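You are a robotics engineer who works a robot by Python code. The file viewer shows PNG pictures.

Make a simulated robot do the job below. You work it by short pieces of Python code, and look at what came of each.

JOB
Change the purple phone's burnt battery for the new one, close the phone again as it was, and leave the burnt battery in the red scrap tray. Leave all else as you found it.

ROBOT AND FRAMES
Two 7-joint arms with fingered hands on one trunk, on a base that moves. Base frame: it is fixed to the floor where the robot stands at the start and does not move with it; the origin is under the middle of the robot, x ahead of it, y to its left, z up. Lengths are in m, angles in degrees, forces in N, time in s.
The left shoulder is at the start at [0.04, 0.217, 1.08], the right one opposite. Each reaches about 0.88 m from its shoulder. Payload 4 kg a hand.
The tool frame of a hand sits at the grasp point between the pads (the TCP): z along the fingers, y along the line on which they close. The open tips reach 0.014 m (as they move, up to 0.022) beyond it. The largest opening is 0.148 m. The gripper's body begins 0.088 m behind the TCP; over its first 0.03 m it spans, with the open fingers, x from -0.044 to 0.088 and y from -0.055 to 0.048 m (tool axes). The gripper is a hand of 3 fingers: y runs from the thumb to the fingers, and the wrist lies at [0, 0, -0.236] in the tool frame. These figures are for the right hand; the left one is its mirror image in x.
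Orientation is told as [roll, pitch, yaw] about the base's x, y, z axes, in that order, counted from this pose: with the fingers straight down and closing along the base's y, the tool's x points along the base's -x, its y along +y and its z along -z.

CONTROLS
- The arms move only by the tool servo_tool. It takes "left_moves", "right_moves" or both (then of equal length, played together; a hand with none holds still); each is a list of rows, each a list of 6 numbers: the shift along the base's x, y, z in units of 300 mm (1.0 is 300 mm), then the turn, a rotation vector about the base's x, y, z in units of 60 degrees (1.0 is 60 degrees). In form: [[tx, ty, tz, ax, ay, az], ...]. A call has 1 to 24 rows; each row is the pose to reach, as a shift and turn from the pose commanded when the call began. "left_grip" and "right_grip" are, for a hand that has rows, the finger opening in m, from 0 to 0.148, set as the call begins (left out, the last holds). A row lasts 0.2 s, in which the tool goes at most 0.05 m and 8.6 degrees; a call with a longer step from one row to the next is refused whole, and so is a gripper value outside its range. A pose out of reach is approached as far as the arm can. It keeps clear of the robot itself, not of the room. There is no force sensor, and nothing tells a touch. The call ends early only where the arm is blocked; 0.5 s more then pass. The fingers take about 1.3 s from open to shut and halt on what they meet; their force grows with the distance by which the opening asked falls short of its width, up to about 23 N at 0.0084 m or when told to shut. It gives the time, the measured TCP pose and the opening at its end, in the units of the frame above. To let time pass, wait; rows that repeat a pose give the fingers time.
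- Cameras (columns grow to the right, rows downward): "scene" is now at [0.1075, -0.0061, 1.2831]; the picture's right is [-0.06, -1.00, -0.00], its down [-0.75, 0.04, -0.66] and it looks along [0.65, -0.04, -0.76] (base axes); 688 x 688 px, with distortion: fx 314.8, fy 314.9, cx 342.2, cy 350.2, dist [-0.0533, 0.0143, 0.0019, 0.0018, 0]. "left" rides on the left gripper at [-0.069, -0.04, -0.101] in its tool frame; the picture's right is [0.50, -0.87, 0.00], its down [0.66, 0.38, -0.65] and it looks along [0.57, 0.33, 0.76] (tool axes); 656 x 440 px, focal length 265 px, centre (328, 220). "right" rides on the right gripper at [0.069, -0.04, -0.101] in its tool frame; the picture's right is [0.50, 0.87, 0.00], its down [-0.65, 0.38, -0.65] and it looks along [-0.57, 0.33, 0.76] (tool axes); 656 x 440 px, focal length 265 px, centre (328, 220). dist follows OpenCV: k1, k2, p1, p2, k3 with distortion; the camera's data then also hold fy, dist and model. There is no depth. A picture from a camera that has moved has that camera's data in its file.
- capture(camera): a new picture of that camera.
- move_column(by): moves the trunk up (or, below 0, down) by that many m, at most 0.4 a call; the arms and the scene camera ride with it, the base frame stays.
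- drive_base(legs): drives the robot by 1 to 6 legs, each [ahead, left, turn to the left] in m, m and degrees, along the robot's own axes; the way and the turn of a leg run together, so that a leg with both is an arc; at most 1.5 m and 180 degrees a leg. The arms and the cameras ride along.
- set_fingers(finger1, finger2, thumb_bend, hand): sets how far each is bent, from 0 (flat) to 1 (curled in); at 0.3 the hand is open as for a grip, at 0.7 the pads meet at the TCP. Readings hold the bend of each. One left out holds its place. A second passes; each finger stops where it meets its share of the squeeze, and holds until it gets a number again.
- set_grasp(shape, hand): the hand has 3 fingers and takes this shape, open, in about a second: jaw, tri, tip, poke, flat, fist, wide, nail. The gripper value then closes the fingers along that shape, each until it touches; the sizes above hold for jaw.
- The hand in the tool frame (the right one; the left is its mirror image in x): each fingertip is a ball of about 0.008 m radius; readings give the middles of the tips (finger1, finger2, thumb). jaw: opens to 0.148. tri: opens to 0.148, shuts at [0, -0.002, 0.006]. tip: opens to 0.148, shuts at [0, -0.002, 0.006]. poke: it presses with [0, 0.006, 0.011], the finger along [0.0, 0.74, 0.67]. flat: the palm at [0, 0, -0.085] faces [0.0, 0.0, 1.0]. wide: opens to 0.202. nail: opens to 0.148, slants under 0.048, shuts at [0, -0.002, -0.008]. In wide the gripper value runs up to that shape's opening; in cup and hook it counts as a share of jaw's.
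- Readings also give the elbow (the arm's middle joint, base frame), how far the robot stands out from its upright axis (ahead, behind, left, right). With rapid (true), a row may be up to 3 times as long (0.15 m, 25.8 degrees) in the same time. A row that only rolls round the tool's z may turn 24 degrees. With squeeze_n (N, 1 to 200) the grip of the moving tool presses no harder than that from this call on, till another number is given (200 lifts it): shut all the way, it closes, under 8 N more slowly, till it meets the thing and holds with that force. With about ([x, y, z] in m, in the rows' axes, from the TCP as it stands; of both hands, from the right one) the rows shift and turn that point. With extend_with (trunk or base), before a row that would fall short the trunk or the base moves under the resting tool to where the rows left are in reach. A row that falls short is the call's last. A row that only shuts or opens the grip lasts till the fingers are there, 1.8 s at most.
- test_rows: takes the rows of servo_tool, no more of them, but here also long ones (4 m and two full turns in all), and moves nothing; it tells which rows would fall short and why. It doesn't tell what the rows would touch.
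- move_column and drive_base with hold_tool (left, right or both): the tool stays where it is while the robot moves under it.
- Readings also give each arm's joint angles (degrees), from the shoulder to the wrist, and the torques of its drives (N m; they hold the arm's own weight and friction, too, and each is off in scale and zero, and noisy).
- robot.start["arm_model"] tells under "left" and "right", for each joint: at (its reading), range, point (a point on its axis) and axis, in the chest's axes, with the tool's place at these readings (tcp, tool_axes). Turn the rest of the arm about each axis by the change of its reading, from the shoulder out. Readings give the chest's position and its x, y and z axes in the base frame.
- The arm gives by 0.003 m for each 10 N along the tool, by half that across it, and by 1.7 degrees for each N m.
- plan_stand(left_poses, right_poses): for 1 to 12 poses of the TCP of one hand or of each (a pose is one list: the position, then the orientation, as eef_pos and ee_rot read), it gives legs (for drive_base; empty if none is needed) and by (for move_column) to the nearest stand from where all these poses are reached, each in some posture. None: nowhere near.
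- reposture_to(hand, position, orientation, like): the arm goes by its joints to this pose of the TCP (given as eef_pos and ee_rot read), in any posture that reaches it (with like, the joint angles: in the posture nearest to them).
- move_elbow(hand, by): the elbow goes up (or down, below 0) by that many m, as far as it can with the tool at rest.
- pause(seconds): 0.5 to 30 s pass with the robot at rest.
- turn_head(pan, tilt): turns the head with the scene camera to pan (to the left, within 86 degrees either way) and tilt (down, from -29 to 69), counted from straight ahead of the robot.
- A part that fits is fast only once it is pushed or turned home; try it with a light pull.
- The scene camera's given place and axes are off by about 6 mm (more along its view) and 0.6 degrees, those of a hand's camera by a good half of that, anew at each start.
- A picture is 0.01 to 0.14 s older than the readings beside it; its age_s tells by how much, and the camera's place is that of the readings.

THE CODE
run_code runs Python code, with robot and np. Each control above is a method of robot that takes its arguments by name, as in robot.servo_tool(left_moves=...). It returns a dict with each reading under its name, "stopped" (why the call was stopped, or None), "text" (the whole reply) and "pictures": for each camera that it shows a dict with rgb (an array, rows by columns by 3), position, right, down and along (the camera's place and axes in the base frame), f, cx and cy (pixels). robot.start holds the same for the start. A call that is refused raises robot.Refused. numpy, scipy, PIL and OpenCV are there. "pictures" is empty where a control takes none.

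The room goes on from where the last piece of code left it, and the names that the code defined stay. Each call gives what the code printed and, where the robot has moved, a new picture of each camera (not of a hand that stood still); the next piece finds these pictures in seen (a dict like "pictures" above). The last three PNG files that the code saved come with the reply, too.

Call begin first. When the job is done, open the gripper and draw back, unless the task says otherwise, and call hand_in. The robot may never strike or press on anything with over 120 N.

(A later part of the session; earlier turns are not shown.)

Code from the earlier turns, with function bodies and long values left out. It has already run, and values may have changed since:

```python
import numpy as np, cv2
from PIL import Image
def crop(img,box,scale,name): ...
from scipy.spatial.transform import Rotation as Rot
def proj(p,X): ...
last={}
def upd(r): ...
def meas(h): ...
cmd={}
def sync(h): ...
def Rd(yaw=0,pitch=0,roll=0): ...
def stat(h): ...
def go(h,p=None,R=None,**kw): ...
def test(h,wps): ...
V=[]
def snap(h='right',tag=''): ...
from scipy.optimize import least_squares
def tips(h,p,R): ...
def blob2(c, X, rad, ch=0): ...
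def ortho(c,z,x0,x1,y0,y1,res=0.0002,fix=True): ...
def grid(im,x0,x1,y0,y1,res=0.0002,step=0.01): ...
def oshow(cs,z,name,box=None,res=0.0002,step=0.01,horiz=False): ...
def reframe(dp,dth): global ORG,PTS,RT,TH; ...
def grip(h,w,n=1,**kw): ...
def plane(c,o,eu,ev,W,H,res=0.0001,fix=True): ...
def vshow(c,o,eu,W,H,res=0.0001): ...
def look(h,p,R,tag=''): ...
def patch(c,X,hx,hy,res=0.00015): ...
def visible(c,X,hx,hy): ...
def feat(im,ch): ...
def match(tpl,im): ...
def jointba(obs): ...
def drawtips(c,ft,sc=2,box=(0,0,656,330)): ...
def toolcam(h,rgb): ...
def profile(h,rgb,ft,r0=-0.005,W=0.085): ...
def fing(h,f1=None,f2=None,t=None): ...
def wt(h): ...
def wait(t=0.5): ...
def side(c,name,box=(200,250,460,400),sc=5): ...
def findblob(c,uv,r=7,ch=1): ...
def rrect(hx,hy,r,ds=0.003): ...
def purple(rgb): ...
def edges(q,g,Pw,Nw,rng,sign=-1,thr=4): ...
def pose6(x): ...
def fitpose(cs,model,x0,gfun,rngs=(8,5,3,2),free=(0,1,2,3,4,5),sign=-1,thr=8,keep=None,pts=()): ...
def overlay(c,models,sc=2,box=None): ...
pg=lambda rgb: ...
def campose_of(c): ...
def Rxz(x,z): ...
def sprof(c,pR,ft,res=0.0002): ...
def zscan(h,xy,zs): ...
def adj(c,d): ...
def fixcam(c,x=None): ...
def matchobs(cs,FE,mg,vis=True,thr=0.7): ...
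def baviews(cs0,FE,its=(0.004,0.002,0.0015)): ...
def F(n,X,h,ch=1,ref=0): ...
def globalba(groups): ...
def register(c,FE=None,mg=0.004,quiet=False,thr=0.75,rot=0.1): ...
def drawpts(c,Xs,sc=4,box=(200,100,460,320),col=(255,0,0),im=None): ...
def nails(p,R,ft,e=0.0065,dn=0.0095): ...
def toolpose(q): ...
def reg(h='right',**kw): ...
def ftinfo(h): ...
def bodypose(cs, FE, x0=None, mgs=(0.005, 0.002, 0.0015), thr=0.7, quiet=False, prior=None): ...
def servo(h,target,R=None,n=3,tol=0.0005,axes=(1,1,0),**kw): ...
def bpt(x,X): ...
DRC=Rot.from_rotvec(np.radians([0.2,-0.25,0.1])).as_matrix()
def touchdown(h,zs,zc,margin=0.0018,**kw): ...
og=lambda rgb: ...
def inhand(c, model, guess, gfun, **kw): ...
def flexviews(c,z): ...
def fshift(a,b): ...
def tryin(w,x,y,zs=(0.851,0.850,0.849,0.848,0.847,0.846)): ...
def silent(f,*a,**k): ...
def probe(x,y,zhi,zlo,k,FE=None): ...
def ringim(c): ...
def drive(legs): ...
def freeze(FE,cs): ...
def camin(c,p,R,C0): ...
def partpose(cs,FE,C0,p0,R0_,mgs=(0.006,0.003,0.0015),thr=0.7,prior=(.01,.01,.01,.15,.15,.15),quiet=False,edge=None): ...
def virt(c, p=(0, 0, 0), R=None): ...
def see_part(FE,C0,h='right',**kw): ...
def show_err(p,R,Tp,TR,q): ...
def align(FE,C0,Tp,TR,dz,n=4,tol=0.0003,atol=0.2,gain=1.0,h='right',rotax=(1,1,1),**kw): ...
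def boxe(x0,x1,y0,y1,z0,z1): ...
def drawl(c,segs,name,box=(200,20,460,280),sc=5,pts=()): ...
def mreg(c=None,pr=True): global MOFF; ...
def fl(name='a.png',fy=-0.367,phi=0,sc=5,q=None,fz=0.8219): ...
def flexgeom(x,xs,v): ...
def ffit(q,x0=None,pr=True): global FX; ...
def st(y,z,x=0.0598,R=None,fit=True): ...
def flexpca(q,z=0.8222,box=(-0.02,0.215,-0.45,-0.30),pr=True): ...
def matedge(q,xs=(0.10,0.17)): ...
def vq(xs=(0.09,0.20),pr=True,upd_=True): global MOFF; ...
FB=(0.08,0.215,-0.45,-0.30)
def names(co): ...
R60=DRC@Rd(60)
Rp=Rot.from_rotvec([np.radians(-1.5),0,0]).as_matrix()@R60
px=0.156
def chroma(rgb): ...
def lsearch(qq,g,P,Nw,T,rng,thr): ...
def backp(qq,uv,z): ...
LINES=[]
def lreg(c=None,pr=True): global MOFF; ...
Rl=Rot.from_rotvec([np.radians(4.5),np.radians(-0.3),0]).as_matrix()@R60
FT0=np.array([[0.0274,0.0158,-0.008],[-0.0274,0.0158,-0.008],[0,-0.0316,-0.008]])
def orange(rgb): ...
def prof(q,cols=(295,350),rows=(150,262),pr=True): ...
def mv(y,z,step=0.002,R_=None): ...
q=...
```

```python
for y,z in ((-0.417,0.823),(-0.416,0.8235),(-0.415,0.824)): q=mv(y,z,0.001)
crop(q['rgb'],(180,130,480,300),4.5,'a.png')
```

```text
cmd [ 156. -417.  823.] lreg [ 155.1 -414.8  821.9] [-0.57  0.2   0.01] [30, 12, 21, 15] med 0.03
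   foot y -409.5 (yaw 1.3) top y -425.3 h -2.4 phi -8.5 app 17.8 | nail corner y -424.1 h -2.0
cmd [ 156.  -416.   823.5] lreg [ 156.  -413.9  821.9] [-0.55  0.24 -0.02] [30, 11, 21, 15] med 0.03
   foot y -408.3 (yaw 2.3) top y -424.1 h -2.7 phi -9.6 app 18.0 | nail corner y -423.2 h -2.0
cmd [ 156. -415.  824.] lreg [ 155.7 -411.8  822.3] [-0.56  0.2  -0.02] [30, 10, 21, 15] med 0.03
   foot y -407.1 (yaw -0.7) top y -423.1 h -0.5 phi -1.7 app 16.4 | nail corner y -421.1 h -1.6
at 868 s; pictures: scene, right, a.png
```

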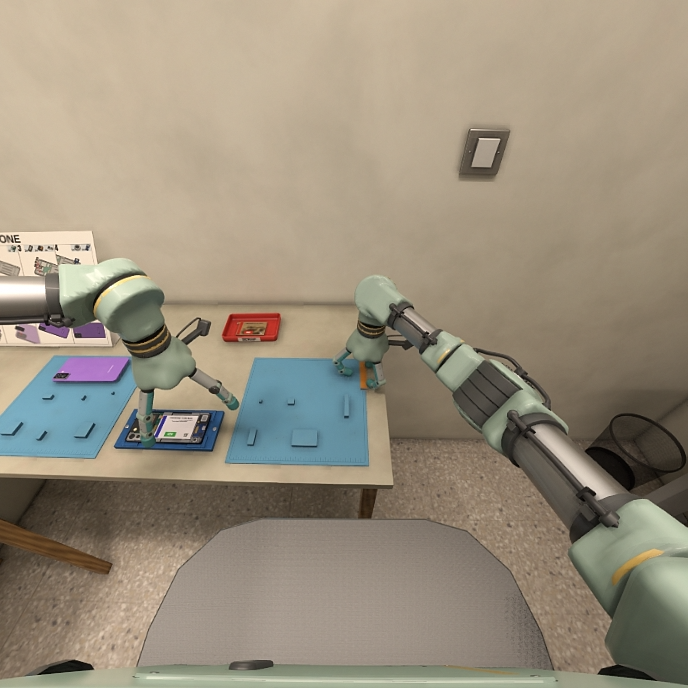

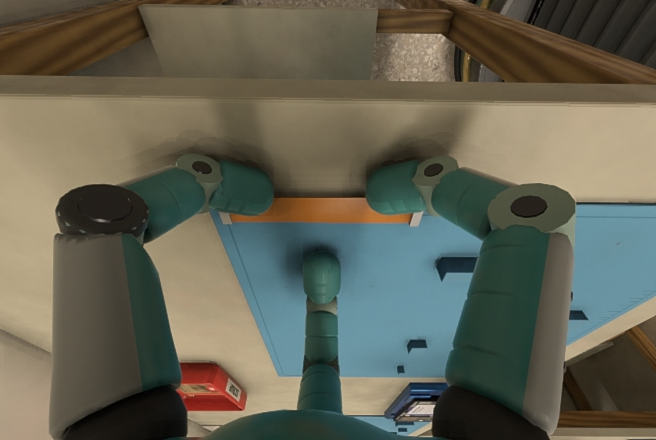

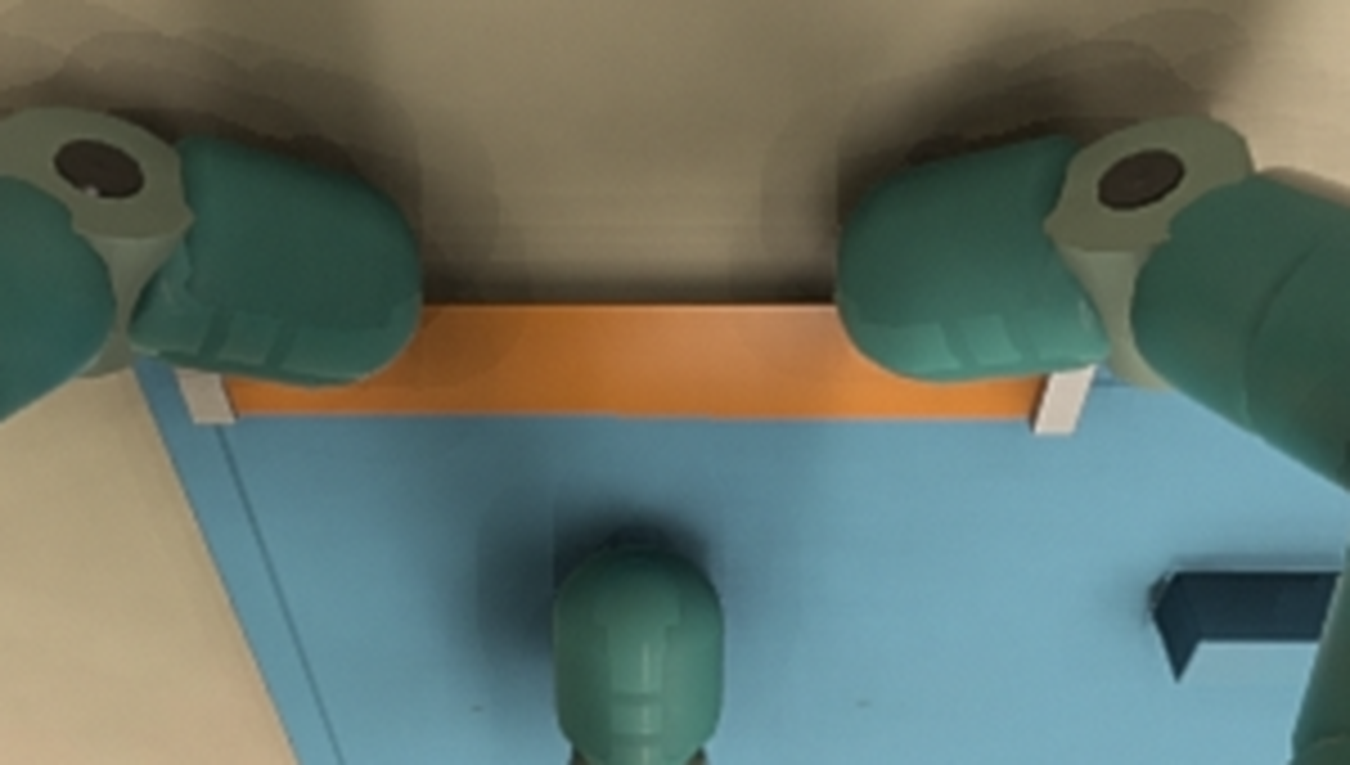

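```python
def arcstep(phi,Ld=0.0137,foot=None):
    global q,PM
    m,nl=PM
    fy=m[1] if foot is None else foot
    want=np.array([fy-Ld*np.cos(np.radians(phi)),0.8217+Ld*np.sin(np.radians(phi))-0.0008]); e=want-nl[1:]
    go('right',cmd['right'][0]+[0,e[0],e[1]],Rl,quiet=True,hold=1,step=0.0015); q=lreg(pr=False); print('aim phi',phi,'cmd',np.round(cmd['right'][0]*1e3,1))
    r_=prof(q)
    PM=r_ if r_ is not None else (m,nails(q['tcp'],q['R'],FT0,0.0054,0.0093)[[0,2]].mean(0)+[0,0.0037,0])
    return q
PM=prof(q); ims=[]
for ph in (3,11,19,27):
    arcstep(ph); ims.append(np.array(Image.fromarray(q['rgb']).crop((200,160,440,260)).resize((960,400),Image.LANCZOS)))
Image.fromarray(np.vstack(ims[1:])).save('a.png')
```

```text
foot y -407.1 (yaw -0.7) top y -423.1 h -0.5 phi -1.7 app 16.4 | nail corner y -421.1 h -1.6
aim phi 3 cmd [ 156.  -414.7  825.5]
   foot y -406.9 (yaw 1.1) top y -422.8 h 1.1 phi 3.8 app 15.1 | nail corner y -420.8 h 0.1
aim phi 11 cmd [ 156.  -414.1  827.2]
   foot y -406.2 (yaw 0.7) top y -422.0 h 2.5 phi 9.0 app 13.6 | nail corner y -420.8 h 1.6
aim phi 19 cmd [ 156.  -412.4  829.3]
   foot y -404.7 (yaw 2.3) top y -419.9 h 5.2 phi 19.0 app 10.6 | nail corner y -418.9 h 4.3
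aim phi 27 cmd [ 156.  -410.4  830.4]
   foot y -401.0 (yaw 1.8) top y -416.5 h 4.1 phi 14.8 app 12.0 | nail corner y -415.6 h 4.2
at 872 s; pictures: scene, right, a.png
```

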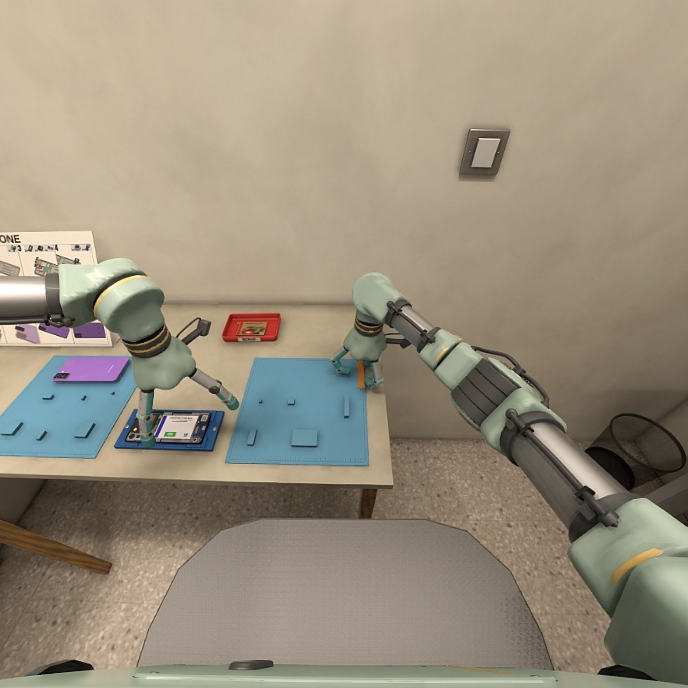

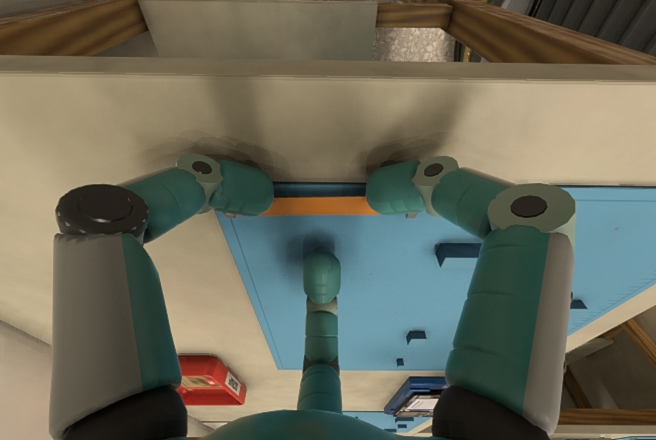

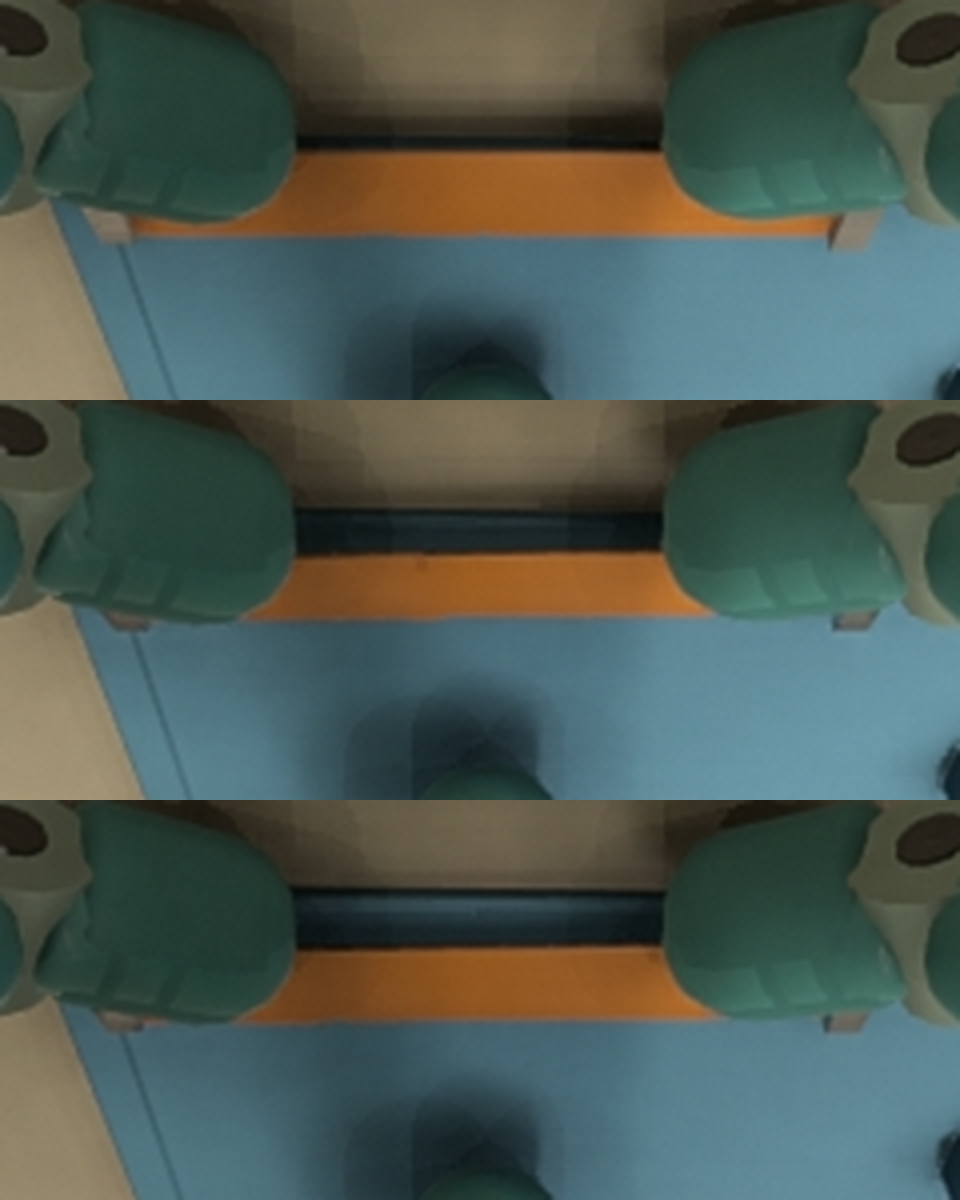

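```python
ims=[]
for ph in (26,33,40,47):
    arcstep(ph,Ld=0.0147); ims.append(np.array(Image.fromarray(q['rgb']).crop((200,160,440,240)).resize((960,320),Image.LANCZOS)))
    m,nl=PM; print('      Ld %.1f ang %.1f'%(np.hypot(m[1]-nl[1],nl[2]-0.8209)*1e3,np.degrees(np.arctan2(nl[2]-0.8209,m[1]-nl[1]))))
    if m[4]<8: break
Image.fromarray(np.vstack(ims)).save('a.png')
```

```text
aim phi 26 cmd [ 156.  -409.   831.9]
   foot y -400.9 (yaw 3.0) top y -416.9 h 1.5 phi 5.2 app 14.7 | nail corner y -415.1 h 6.4
      Ld 15.8 ang 26.9
at 872 s; pictures: scene, a.png
```

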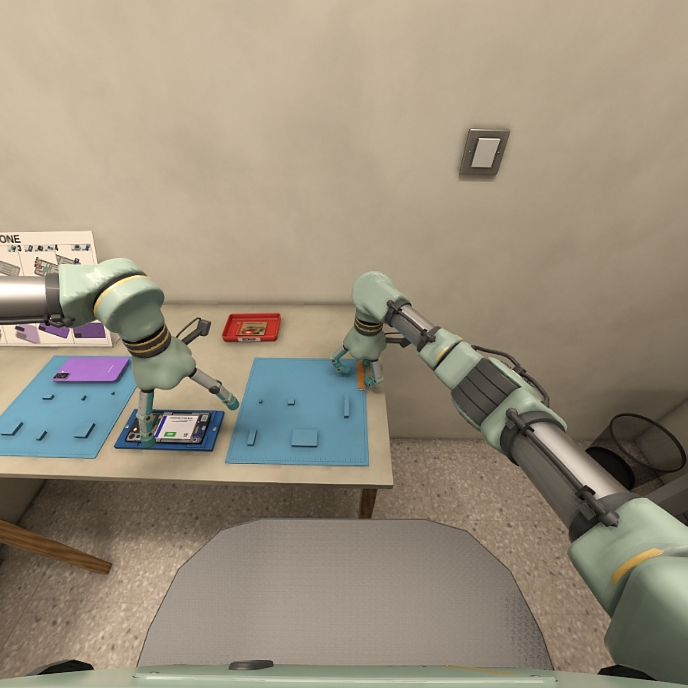

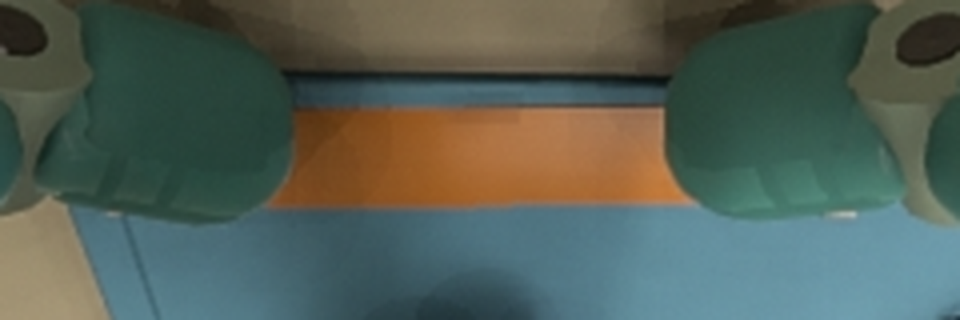

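```python
go('right',(px,-0.409,0.865),Rl,quiet=True)
R150=DRC@Rd(150)
test('right',[((0.18,-0.41,0.825),R150),((0.22,-0.41,0.825),DRC@Rd(100)),((0.22,-0.41,0.82),R60)])
go('right',(0.128,-0.413,0.865),R150,quiet=True); print(last['right_joint angles'])
go('right',(0.128,-0.413,0.838),R150,hold=2,step=0.008)
q=vq(xs=(0.03,0.2)); C,ang,L=flexpca(q,box=(0.08,0.26,-0.45,-0.36)); print(np.round(nails(q['tcp'],q['R'],FT0,0.0054,0.0093)*1e3,1))
oshow([q],0.8222,'a.png',box=(0.06,0.22,-0.47,-0.35),res=0.0002,horiz=True)
```

```text
right hand would fall short: row 2, 3 (row 2: joint 7 at its end (1 is at the shoulder); short by 0.029 m and 33.0 degrees; no clear posture reaches the last pose from here; it does with the base 0.1 m ahead and 0.0 to the left; it does with the tool turned by [-4.0, -30.0, 0.0] degrees about the base axes; with extend_with the robot looks for a place from which the rows are in reach)
right fingertips at the last pose, as now bent (base frame): [[0.757, -0.599, 0.827], [0.8, -0.565, 0.827], [0.808, -0.618, 0.827]]
[62.6, 5.4, -54.9, 66.0, 97.6, -130.7, -146.2]
right t=877.6 pos [ 0.1269 -0.4145  0.8367] rpy [ -0.1   0.4 150.2] err mm [-1.1 -1.5 -1.3] deg [-0.3 -0.1  0. ] w 0.0484 stopped None
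cmd [ 128. -413.  838.] tcp [ 127.2 -411.5  839. ] n 139 meas z 836.7
  flex centre [ 154.4 -409.3] len 89.3 wid 15.7 yaw 1.0 ends [ 109.7 -410.1] [ 199.  -408.5]
[[ 140.4 -434.2  837.7]
 [ 101.  -411.6  837.6]
 [ 140.3 -388.8  837.8]]
at 878 s; pictures: scene, right, a.png
```

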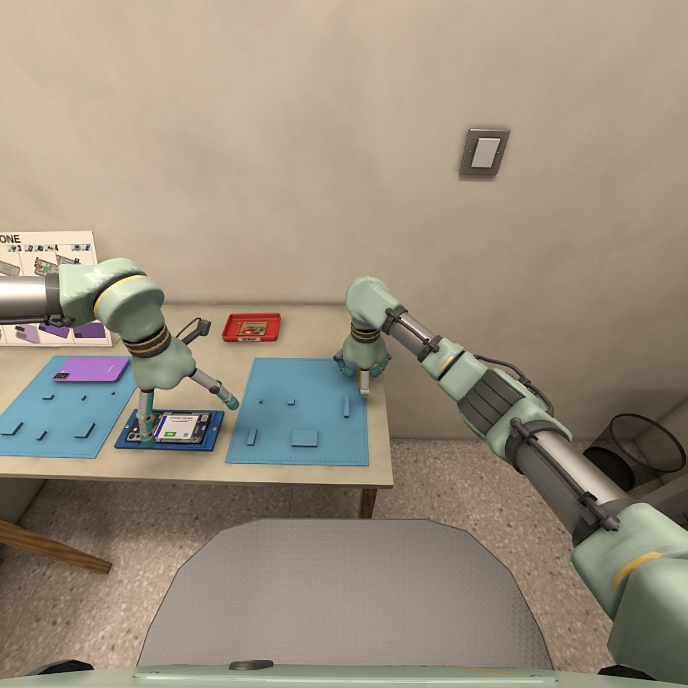

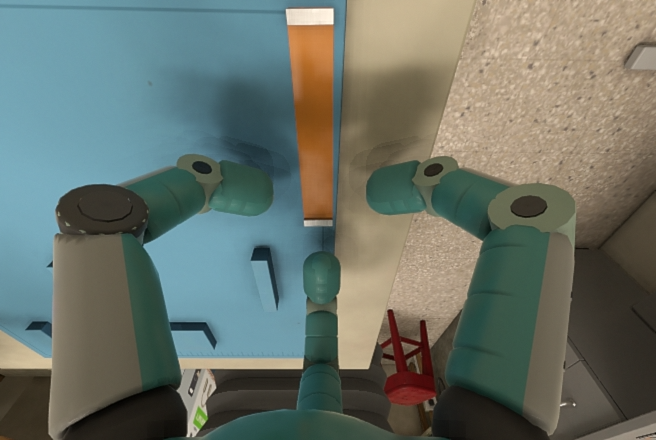

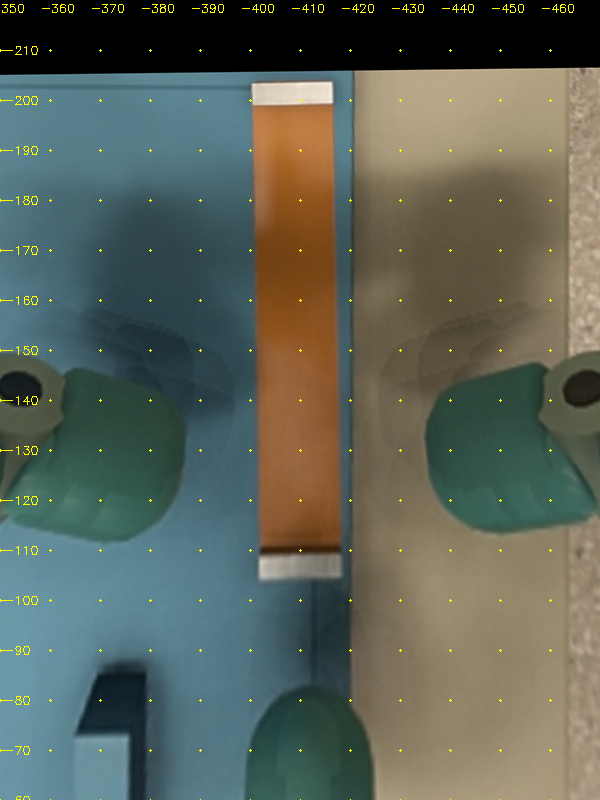

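```python
FB2=(0.08,0.27,-0.45,-0.36)
y=-0.412
go('right',(0.126,y,0.829),R150,quiet=True,step=0.004)
go('right',(0.126,y,0.8245),R150,quiet=True,hold=1,step=0.002); q=vq(xs=(0.03,0.2)); C,ang,L=flexpca(q,box=FB2)
for x in (0.138,0.148,0.158,0.168,0.175):
    go('right',(x,y,0.8245),R150,quiet=True,hold=1,step=0.003); q=vq(xs=(0.03,0.2)); C,ang,L=flexpca(q,box=FB2)
    if abs(ang)>5 or C[1]<-0.413: break
oshow([q],0.8222,'a.png',box=(0.1,0.26,-0.47,-0.35),res=0.0002,horiz=True)
```

```text
cmd [ 126.  -412.   824.5] tcp [ 125.2 -409.7  825.5] n 124 meas z 823.1
  flex centre [ 153.6 -409.3] len 89.5 wid 15.8 yaw 1.0 ends [ 108.8 -410.1] [ 198.4 -408.5]
cmd [ 138.  -412.   824.5] tcp [ 137.2 -410.2  825.5] n 97 meas z 823.6
  flex centre [ 156.3 -409.4] len 90.1 wid 15.9 yaw 1.2 ends [ 111.3 -410.4] [ 201.3 -408.5]
cmd [ 148.  -412.   824.5] tcp [ 147.2 -410.3  825.5] n 118 meas z 823.2
  flex centre [ 166.5 -408. ] len 90.2 wid 16.4 yaw 1.6 ends [ 121.4 -409.2] [ 211.6 -406.8]
cmd [ 158.  -412.   824.5] tcp [ 157.2 -409.8  825.5] n 121 meas z 823.4
  flex centre [ 175.8 -407.3] len 89.9 wid 16.7 yaw 1.9 ends [ 130.8 -408.8] [ 220.7 -405.8]
cmd [ 168.  -412.   824.5] tcp [ 167.2 -410.   825.5] n 102 meas z 824.2
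  flex centre [ 187.1 -407.1] len 90.4 wid 16.8 yaw 2.1 ends [ 142.  -408.7] [ 232.3 -405.4]
cmd [ 175.  -412.   824.5] tcp [ 174.2 -409.3  825.5] n 90 meas z 823.6
  flex centre [ 193.5 -407.2] len 90.5 wid 16.9 yaw 2.7 ends [ 148.3 -409.3] [ 238.7 -405. ]
at 885 s; pictures: scene, right, a.png
```

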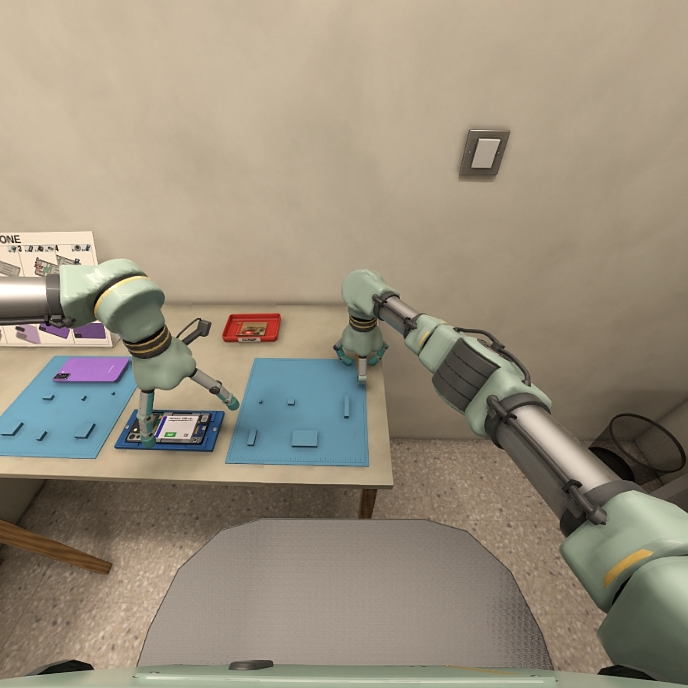

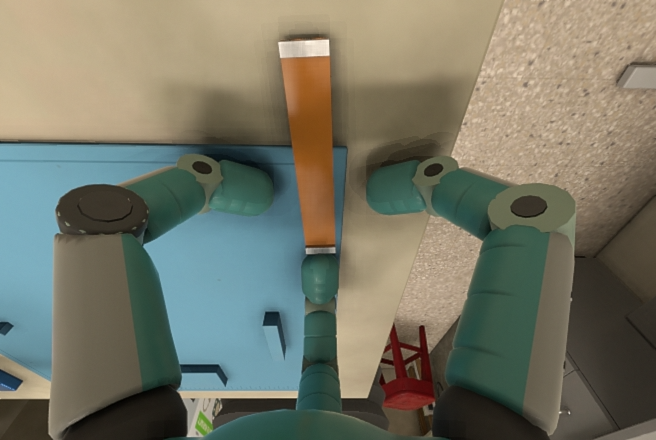

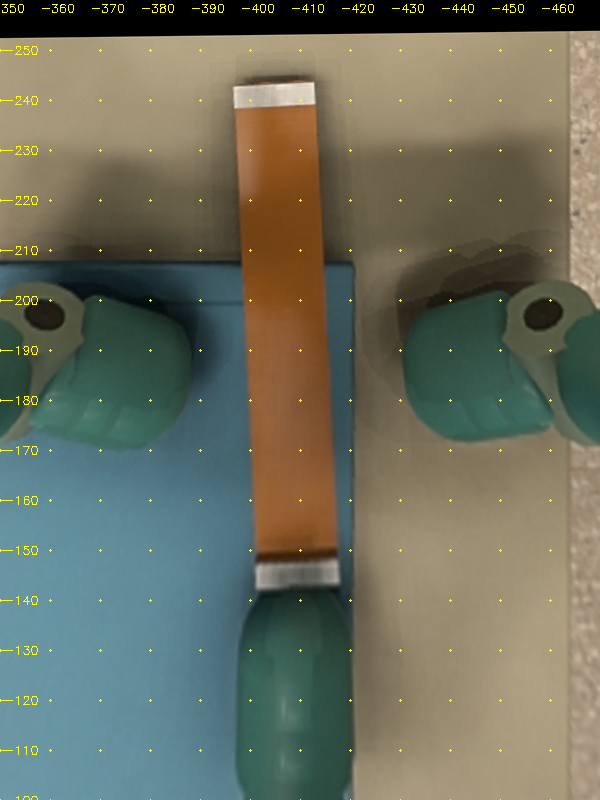

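```python
go('right',(0.181,y,0.8245),R150,quiet=True,hold=1,step=0.002); q=vq(xs=(0.03,0.2)); C,ang,L=flexpca(q,box=FB2)
go('right',(0.177,y,0.826),R150,quiet=True,step=0.002); go('right',(0.175,y,0.87),R150,quiet=True)
go('right',(0.12,-0.40,0.95),R60,quiet=True)
go('left',cmd['left'][0]+[-0.03,0,0.08],quiet=True)
r=upd(robot.move_column(by=-0.06)); print(r['stopped']); sync('left'); sync('right')
drive([[0.05,0,0]]); stat('right'); stat('left')
test('right',[((0.222,-0.41,0.85),R60),((0.222,-0.41,0.82),R60),((0.24,-0.41,0.82),R60)])
```

```text
cmd [ 181.  -412.   824.5] tcp [ 180.2 -409.3  825.5] n 90 meas z 823.6
  flex centre [ 199.6 -407.2] len 90.5 wid 16.8 yaw 2.7 ends [ 154.4 -409.3] [ 244.7 -405. ]
None
None [-0.4103 -0.3702  0.    ] -0.3500000000000014
right t=896.1 pos [ 0.1614 -0.4014  0.8897] rpy [ 0.   0.  59.8] err mm [0. 0. 0.] deg [0. 0. 0.] w 0.0486 stopped None
left t=896.1 pos [ 0.0008 -0.0861  0.9684] rpy [-0.2  0.   0.7] err mm [0. 0. 0.] deg [0. 0. 0.] w 0.1479 stopped None
every row is in reach
right fingertips at the last pose, as now bent (base frame): [[0.777, -0.606, 0.827], [0.821, -0.572, 0.827], [0.828, -0.626, 0.827]]
at 896 s; pictures: scene, right, left
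```

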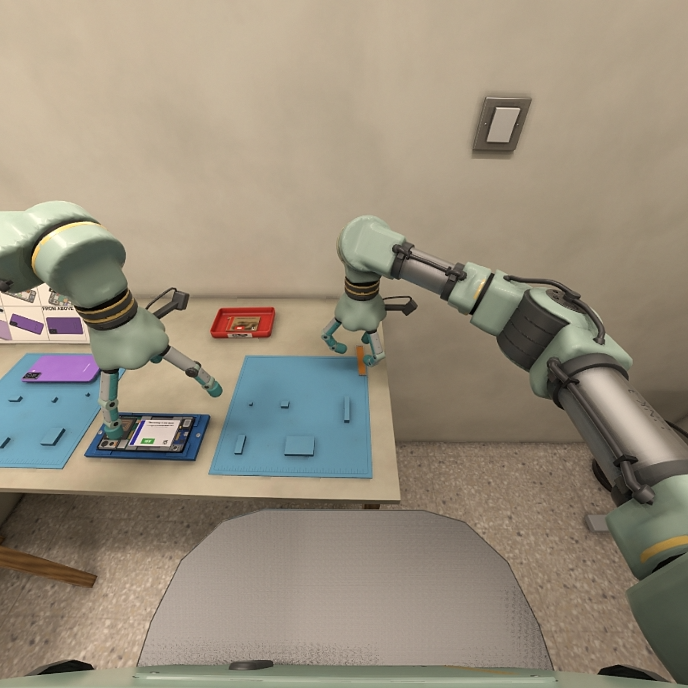

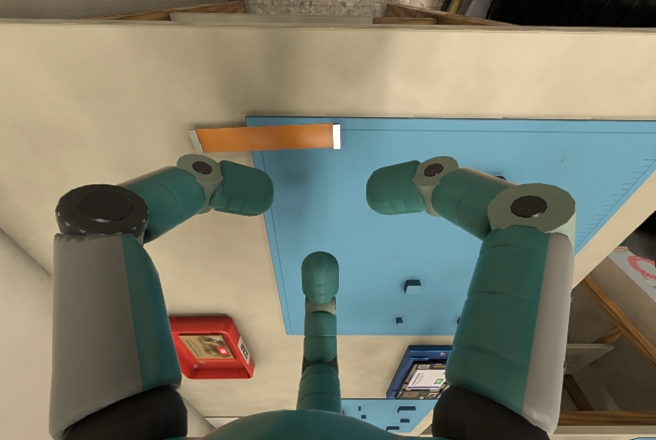

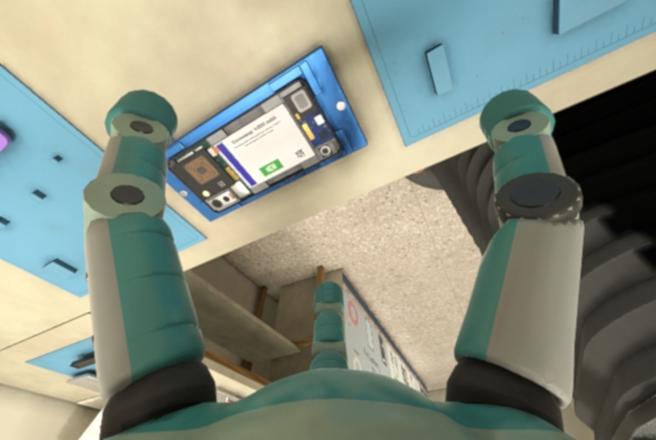

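```python
MOFF=np.array([-0.0008,0.003,0.0])
go('right',(0.201,-0.418,0.87),Rp,quiet=True); go('right',(0.201,-0.418,0.84),Rp,quiet=True,hold=2,step=0.01)
q=lreg(); MOFF=q['tcp']-cmd['right'][0]; q=lreg(V[-1]); C,ang,L=flexpca(q,box=FB2); print(np.round(nails(q['tcp'],q['R'],FT0,0.0054,0.0093)*1e3,1))
oshow([q],0.8222,'a.png',box=(0.13,0.27,-0.47,-0.35),res=0.0002,horiz=True)
```

```text
cmd [ 201. -418.  840.] lreg [ 201.8 -394.4  833.6] [-0.12  0.55  2.69] [24, 0, 17, 6] med 0.15
cmd [ 201. -418.  840.] lreg [ 201.5 -394.5  833. ] [-0.02  0.55  2.44] [14, 0, 16, 0] med 0.09
  flex centre [ 204.8 -391.2] len 69.9 wid 16.4 yaw 4.8 ends [ 169.9 -394.1] [ 239.6 -388.3]
[[ 179.4 -408.6  832.1]
 [ 200.4 -368.3  831.1]
 [ 224.8 -406.6  831.9]]
at 898 s; pictures: scene, right, a.png
```

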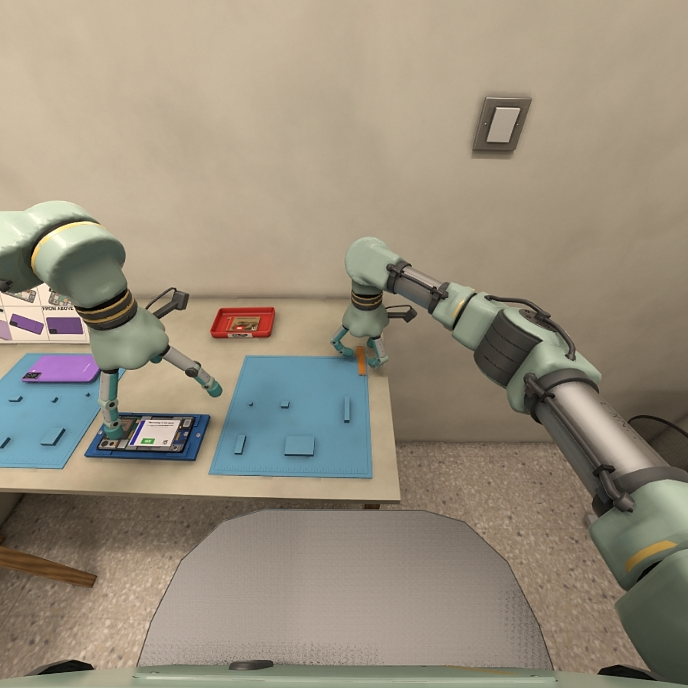

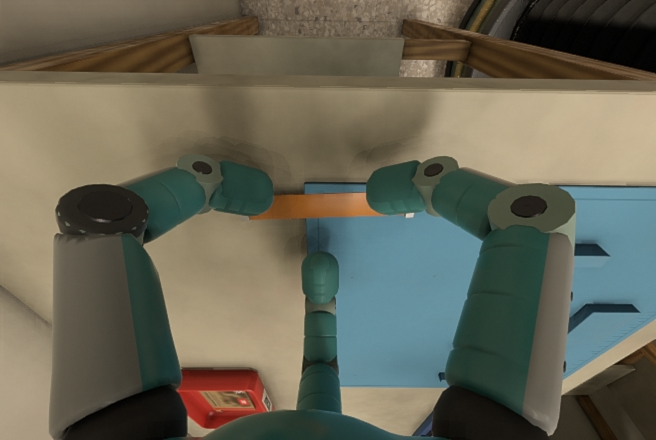

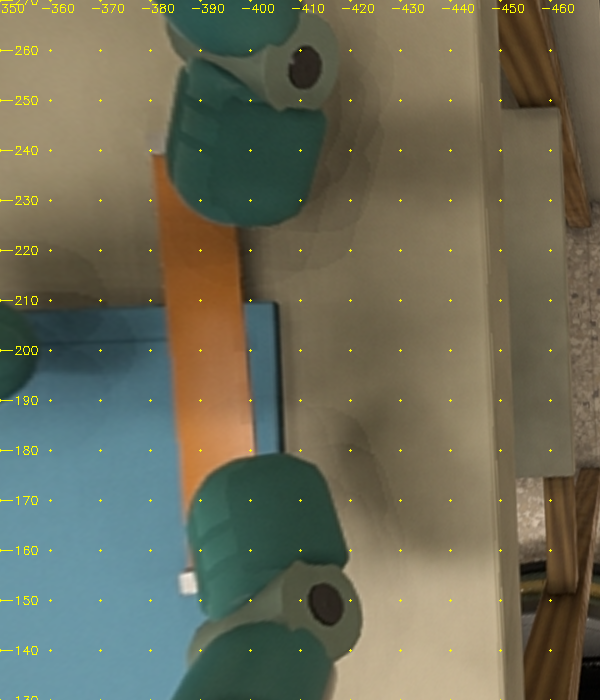

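```python
xs=np.linspace(-0.03,0.204,70); LINES[1][1]=np.stack([xs,-0.4196-0.0053*(xs-0.005),0*xs+0.8205],1)
Xf=LINES[0][1]; pf=np.polyfit(Xf[:,1],Xf[:,0],1); ys=np.r_[np.linspace(-0.417,-0.36,20),np.linspace(-0.35,-0.14,22)]; LINES[0][1]=np.stack([np.polyval(pf,ys),ys,0*ys+0.8217],1)
MOFF=np.array([-0.0008,0.003,0.0])
q=lreg(V[-1]); C,ang,L=flexpca(q,box=FB2); print(np.round(nails(q['tcp'],q['R'],FT0,0.0054,0.0093)*1e3,1))
oshow([q],0.8222,'a.png',box=(0.13,0.27,-0.47,-0.35),res=0.0002,horiz=True)
```

```text
cmd [ 201. -418.  840.] lreg [ 199.6 -413.6  837.9] [ 0.13 -0.06 -0.27] [14, 25, 16, 6] med 0.05
  flex centre [ 203.6 -406.7] len 73.1 wid 17.2 yaw 2.7 ends [ 167.1 -408.5] [ 240.2 -405. ]
[[ 176.8 -426.6  836.7]
 [ 199.7 -387.4  836. ]
 [ 222.2 -426.8  837. ]]
at 898 s; pictures: a.png
```

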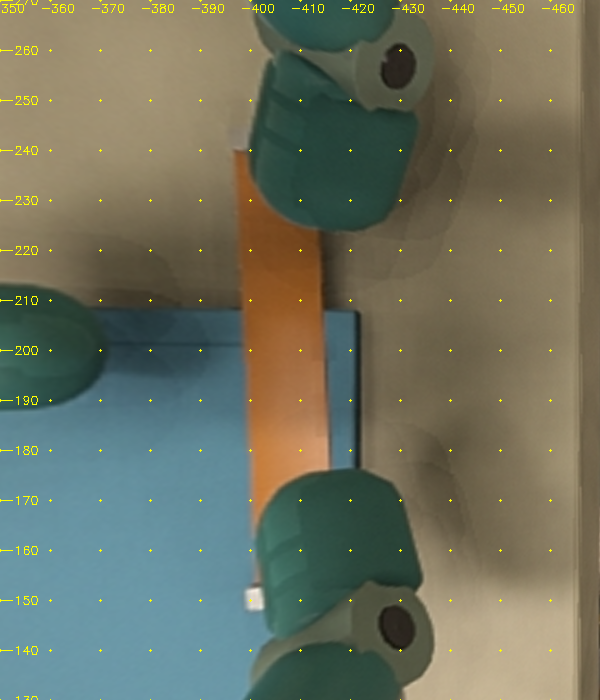

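```python
MOFF=np.array([-0.0012,0.004,-0.001]); px=0.1995
go('right',(px,-0.425,0.832),Rp,quiet=True,step=0.004)
for z in (0.827,0.8245,0.8232):
    go('right',(px,-0.425,z),Rp,quiet=True,hold=1,step=0.002); q=lreg()
prof(q)
for y in (-0.429,-0.433,-0.436,-0.4385,-0.440):
    go('right',(px,y,0.8232),Rp,quiet=True,hold=1,step=0.0015); q=lreg(); C,ang,L=flexpca(q,box=FB2); rl=(C[1]-q['tcp'][1])*1e3; print('   rel',round(rl,1))
    if rl>20.5 or abs(ang)>6 or C[1]<-0.4150: break
oshow([q],0.8222,'a.png',box=(0.13,0.27,-0.47,-0.35),res=0.0002,horiz=True)
```

```text
cmd [ 199.5 -425.   827. ] lreg [ 198.9 -419.7  824.5] [ 0.29  0.13 -0.12] [20, 21, 12, 4] med 0.08
cmd [ 199.5 -425.   824.5] lreg [ 197.6 -419.2  820.4] [ 0.45  0.06 -0.21] [16, 28, 11, 4] med 0.12
cmd [ 199.5 -425.   823.2] lreg [ 198.1 -418.5  820. ] [ 0.54  0.05 -0.16] [16, 24, 11, 3] med 0.09
   foot y -399.3 (yaw 6.4) top y -415.2 h -0.0 phi -0.1 app 15.9 | nail corner y -428.0 h -2.8
cmd [ 199.5 -429.   823.2] lreg [ 197.9 -421.9  821.2] [ 0.68  0.03 -0.11] [16, 31, 11, 5] med 0.11
  flex centre [ 195.  -407.1] len 85.6 wid 17.1 yaw 2.5 ends [ 152.2 -409. ] [ 237.8 -405.2]
   rel 14.8
cmd [ 199.5 -433.   823.2] lreg [ 198.5 -427.1  821.2] [ 0.35  0.06 -0.06] [20, 37, 11, 5] med 0.11
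  flex centre [ 195.7 -409.8] len 85.8 wid 16.8 yaw 0.0 ends [ 152.8 -409.8] [ 238.6 -409.8]
   rel 17.3
cmd [ 199.5 -436.   823.2] lreg [ 198.1 -431.5  821.5] [ 0.2   0.08 -0.35] [19, 38, 11, 6] med 0.23
  flex centre [ 195.9 -414.4] len 86.2 wid 17.2 yaw 0.0 ends [ 152.8 -414.4] [ 239.  -414.4]
   rel 17.1
cmd [ 199.5 -438.5  823.2] lreg [ 198.1 -432.3  821.7] [ 0.23  0.05 -0.17] [21, 37, 11, 6] med 0.18
  flex centre [ 195.9 -414.4] len 86.2 wid 17.2 yaw 0.0 ends [ 152.8 -414.4] [ 239.  -414.4]
   rel 17.9
cmd [ 199.5 -440.   823.2] lreg [ 197.9 -433.6  821.5] [0.28 0.03 0.01] [19, 29, 11, 7] med 0.14
  flex centre [ 195.4 -416.1] len 86.0 wid 17.1 yaw -0.3 ends [ 152.4 -415.8] [ 238.4 -416.3]
   rel 17.5
at 906 s; pictures: scene, right, a.png
```

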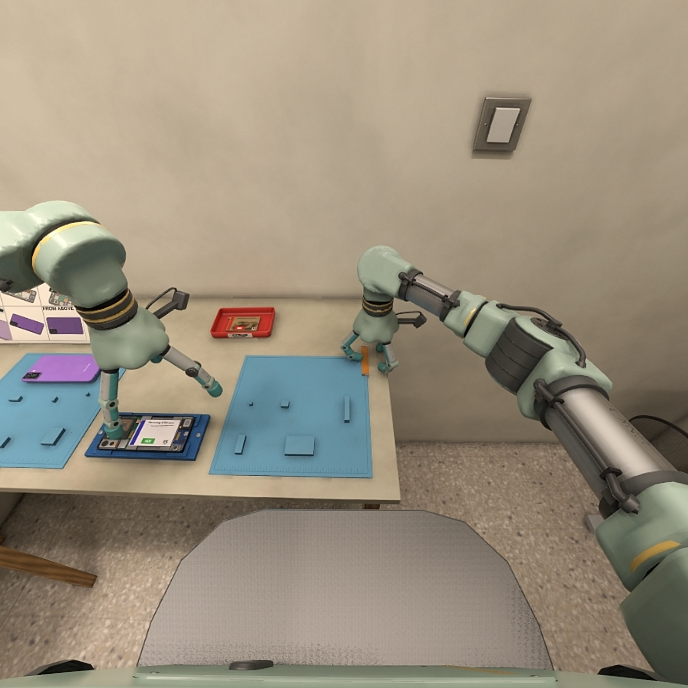

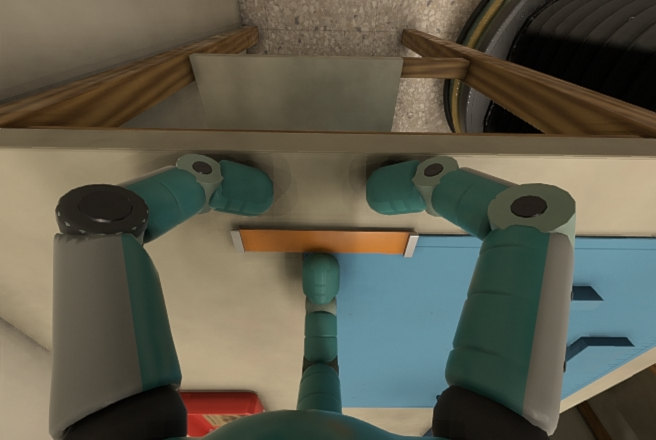

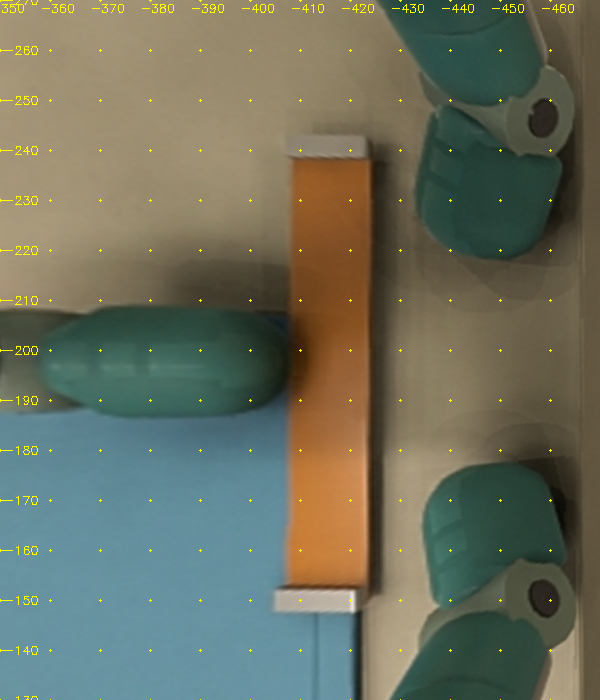

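```python
go('right',(px,-0.438,0.832),Rp,quiet=True,step=0.003)
go('right',(0.2205,-0.4255,0.836),R60,quiet=True,step=0.006)
grip('right',0.038,n=2); ftinfo('right')
def vq2(z=None,pr=True):
    # y from the mat's side edge, x from its far edge, z as given
    c=snap('right','far'); p=cmd['right'][0]+MOFF
    if z is not None: p[2]=z
    v=virt(c,p,cmd['right'][1]); d=np.zeros(6); g=chroma(c['rgb'])
    for rng in(7,3):
        qq=adj(v,d); E=[(X,lsearch(qq,g,X,Nw,T,rng,12)) for _,X,Nw,T in LINES[:2]]
        Pp=np.array([X[k] for X,o in E for k,_,_ in o]); UV=np.array([uv for X,o in E for _,uv,_ in o]); NN=np.array([n for X,o in E for _,_,n in o])
        def f(z): return np.r_[((proj(adj(v,z),Pp)-UV)*NN).sum(1)/0.3,z/np.r_[0.003,0.003,0.0001,0.0005,0.0005,0.003]]
        d=least_squares(f,d,x_scale=0.001,loss='cauchy',f_scale=1.5).x
    q=adj(v,d); q['tcp'],q['R']=toolpose(q)
    if pr: print('cmd',np.round(cmd['right'][0]*1e3,1),'tcp',np.round(q['tcp']*1e3,1),[len(o) for _,o in E],'meas z %.1f'%(meas('right')[0][2]*1e3))
    return q
for z in (0.829,0.825):
    go('right',(0.2205,-0.4255,z),R60,quiet=True,hold=1,step=0.003); q=vq2(); flexpca(q,box=FB2)
print(np.round(nails(q['tcp'],q['R'],last['right_fingertips'],0.0054,0.0093)*1e3,1))
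oshow([q],0.8222,'a.png',box=(0.13,0.27,-0.47,-0.35),res=0.0002,horiz=True)
```

```text
r [27.5 27.5 27.1] zt [-8.  -7.4 -8.4] w 0.039 [0.64, 0.64, 0.53]
cmd [ 220.5 -425.5  829. ] tcp [ 220.4 -420.1  828. ] [14, 14] meas z 828.6
  flex centre [ 200.7 -418.1] len 79.0 wid 17.0 yaw 0.0 ends [ 161.2 -418.1] [ 240.2 -418.1]
cmd [ 220.5 -425.5  825. ] tcp [ 220.2 -420.1  824. ] [12, 14] meas z 825.0
  flex centre [ 198.2 -418. ] len 84.0 wid 17.4 yaw 0.4 ends [ 156.3 -418.3] [ 240.2 -417.8]
[[ 201.4 -431.7  822.6]
 [ 220.1 -398.9  822.7]
 [ 239.  -430.8  823.1]]
at 911 s; pictures: scene, right, a.png
```

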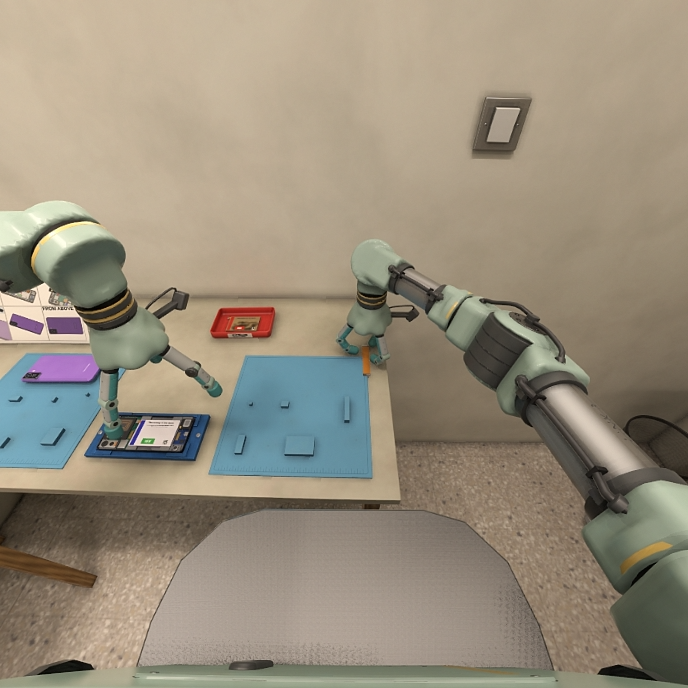

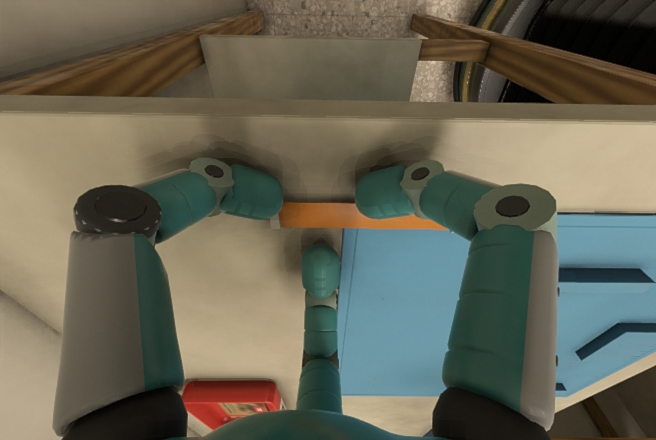

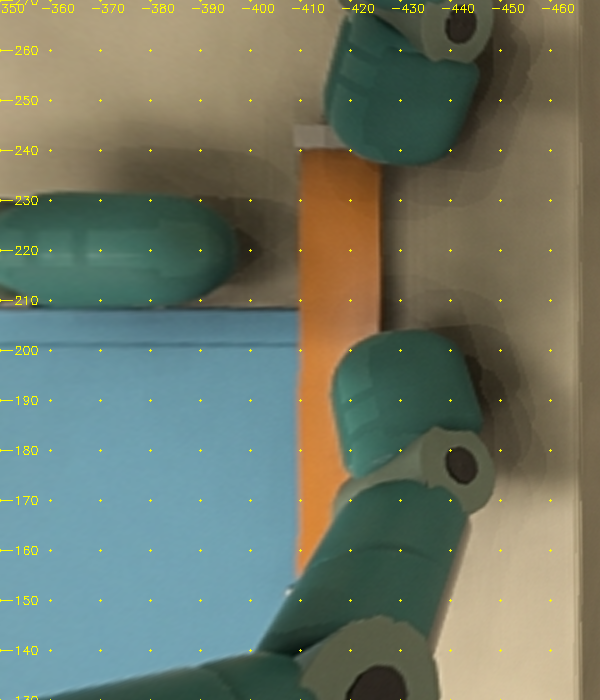

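```python
go('right',(0.219,-0.428,0.825),R60,quiet=True,hold=1,step=0.002); q=vq2()
for z in (0.8225,0.8213,0.8203):
    go('right',(0.219,-0.428,z),R60,quiet=True,hold=1,step=0.002); q=vq2(); prof(q,cols=(292,348),rows=(170,240))
crop(q['rgb'],(200,140,480,290),4.5,'b.png')
grip('right',0.0,n=3,squeeze_n=3); ftinfo('right'); q=vq2()
crop(q['rgb'],(200,140,480,290),4.5,'a.png')
```

```text
cmd [ 219. -428.  825.] tcp [ 218.2 -423.6  824. ] [8, 17] meas z 823.8
cmd [ 219.  -428.   822.5] tcp [ 219.  -423.5  821.5] [8, 14] meas z 823.0
   foot y -410.3 (yaw 1.3) top y -426.2 h -1.4 phi -5.1 app 17.1 | nail corner y -433.0 h -1.5
cmd [ 219.  -428.   821.3] tcp [ 218.6 -424.4  820.3] [8, 18] meas z 819.9
   foot y -410.2 (yaw 1.3) top y -426.1 h -1.5 phi -5.6 app 17.2 | nail corner y -433.8 h -2.7
cmd [ 219.  -428.   820.3] tcp [ 218.3 -423.2  819.3] [8, 18] meas z 821.0
   foot y -410.6 (yaw 1.8) top y -426.5 h -1.2 phi -4.3 app 17.0 | nail corner y -432.7 h -3.7
 r [10.8 20.1 11.1] zt [-6.5 -6.9 -6.9] w 0.0089 [0.73, 0.69, 0.62]
cmd [ 219.  -428.   820.3] tcp [ 218.5 -423.7  819.3] [7, 23] meas z 821.7
at 915 s; pictures: scene, right, b.png, a.png
```

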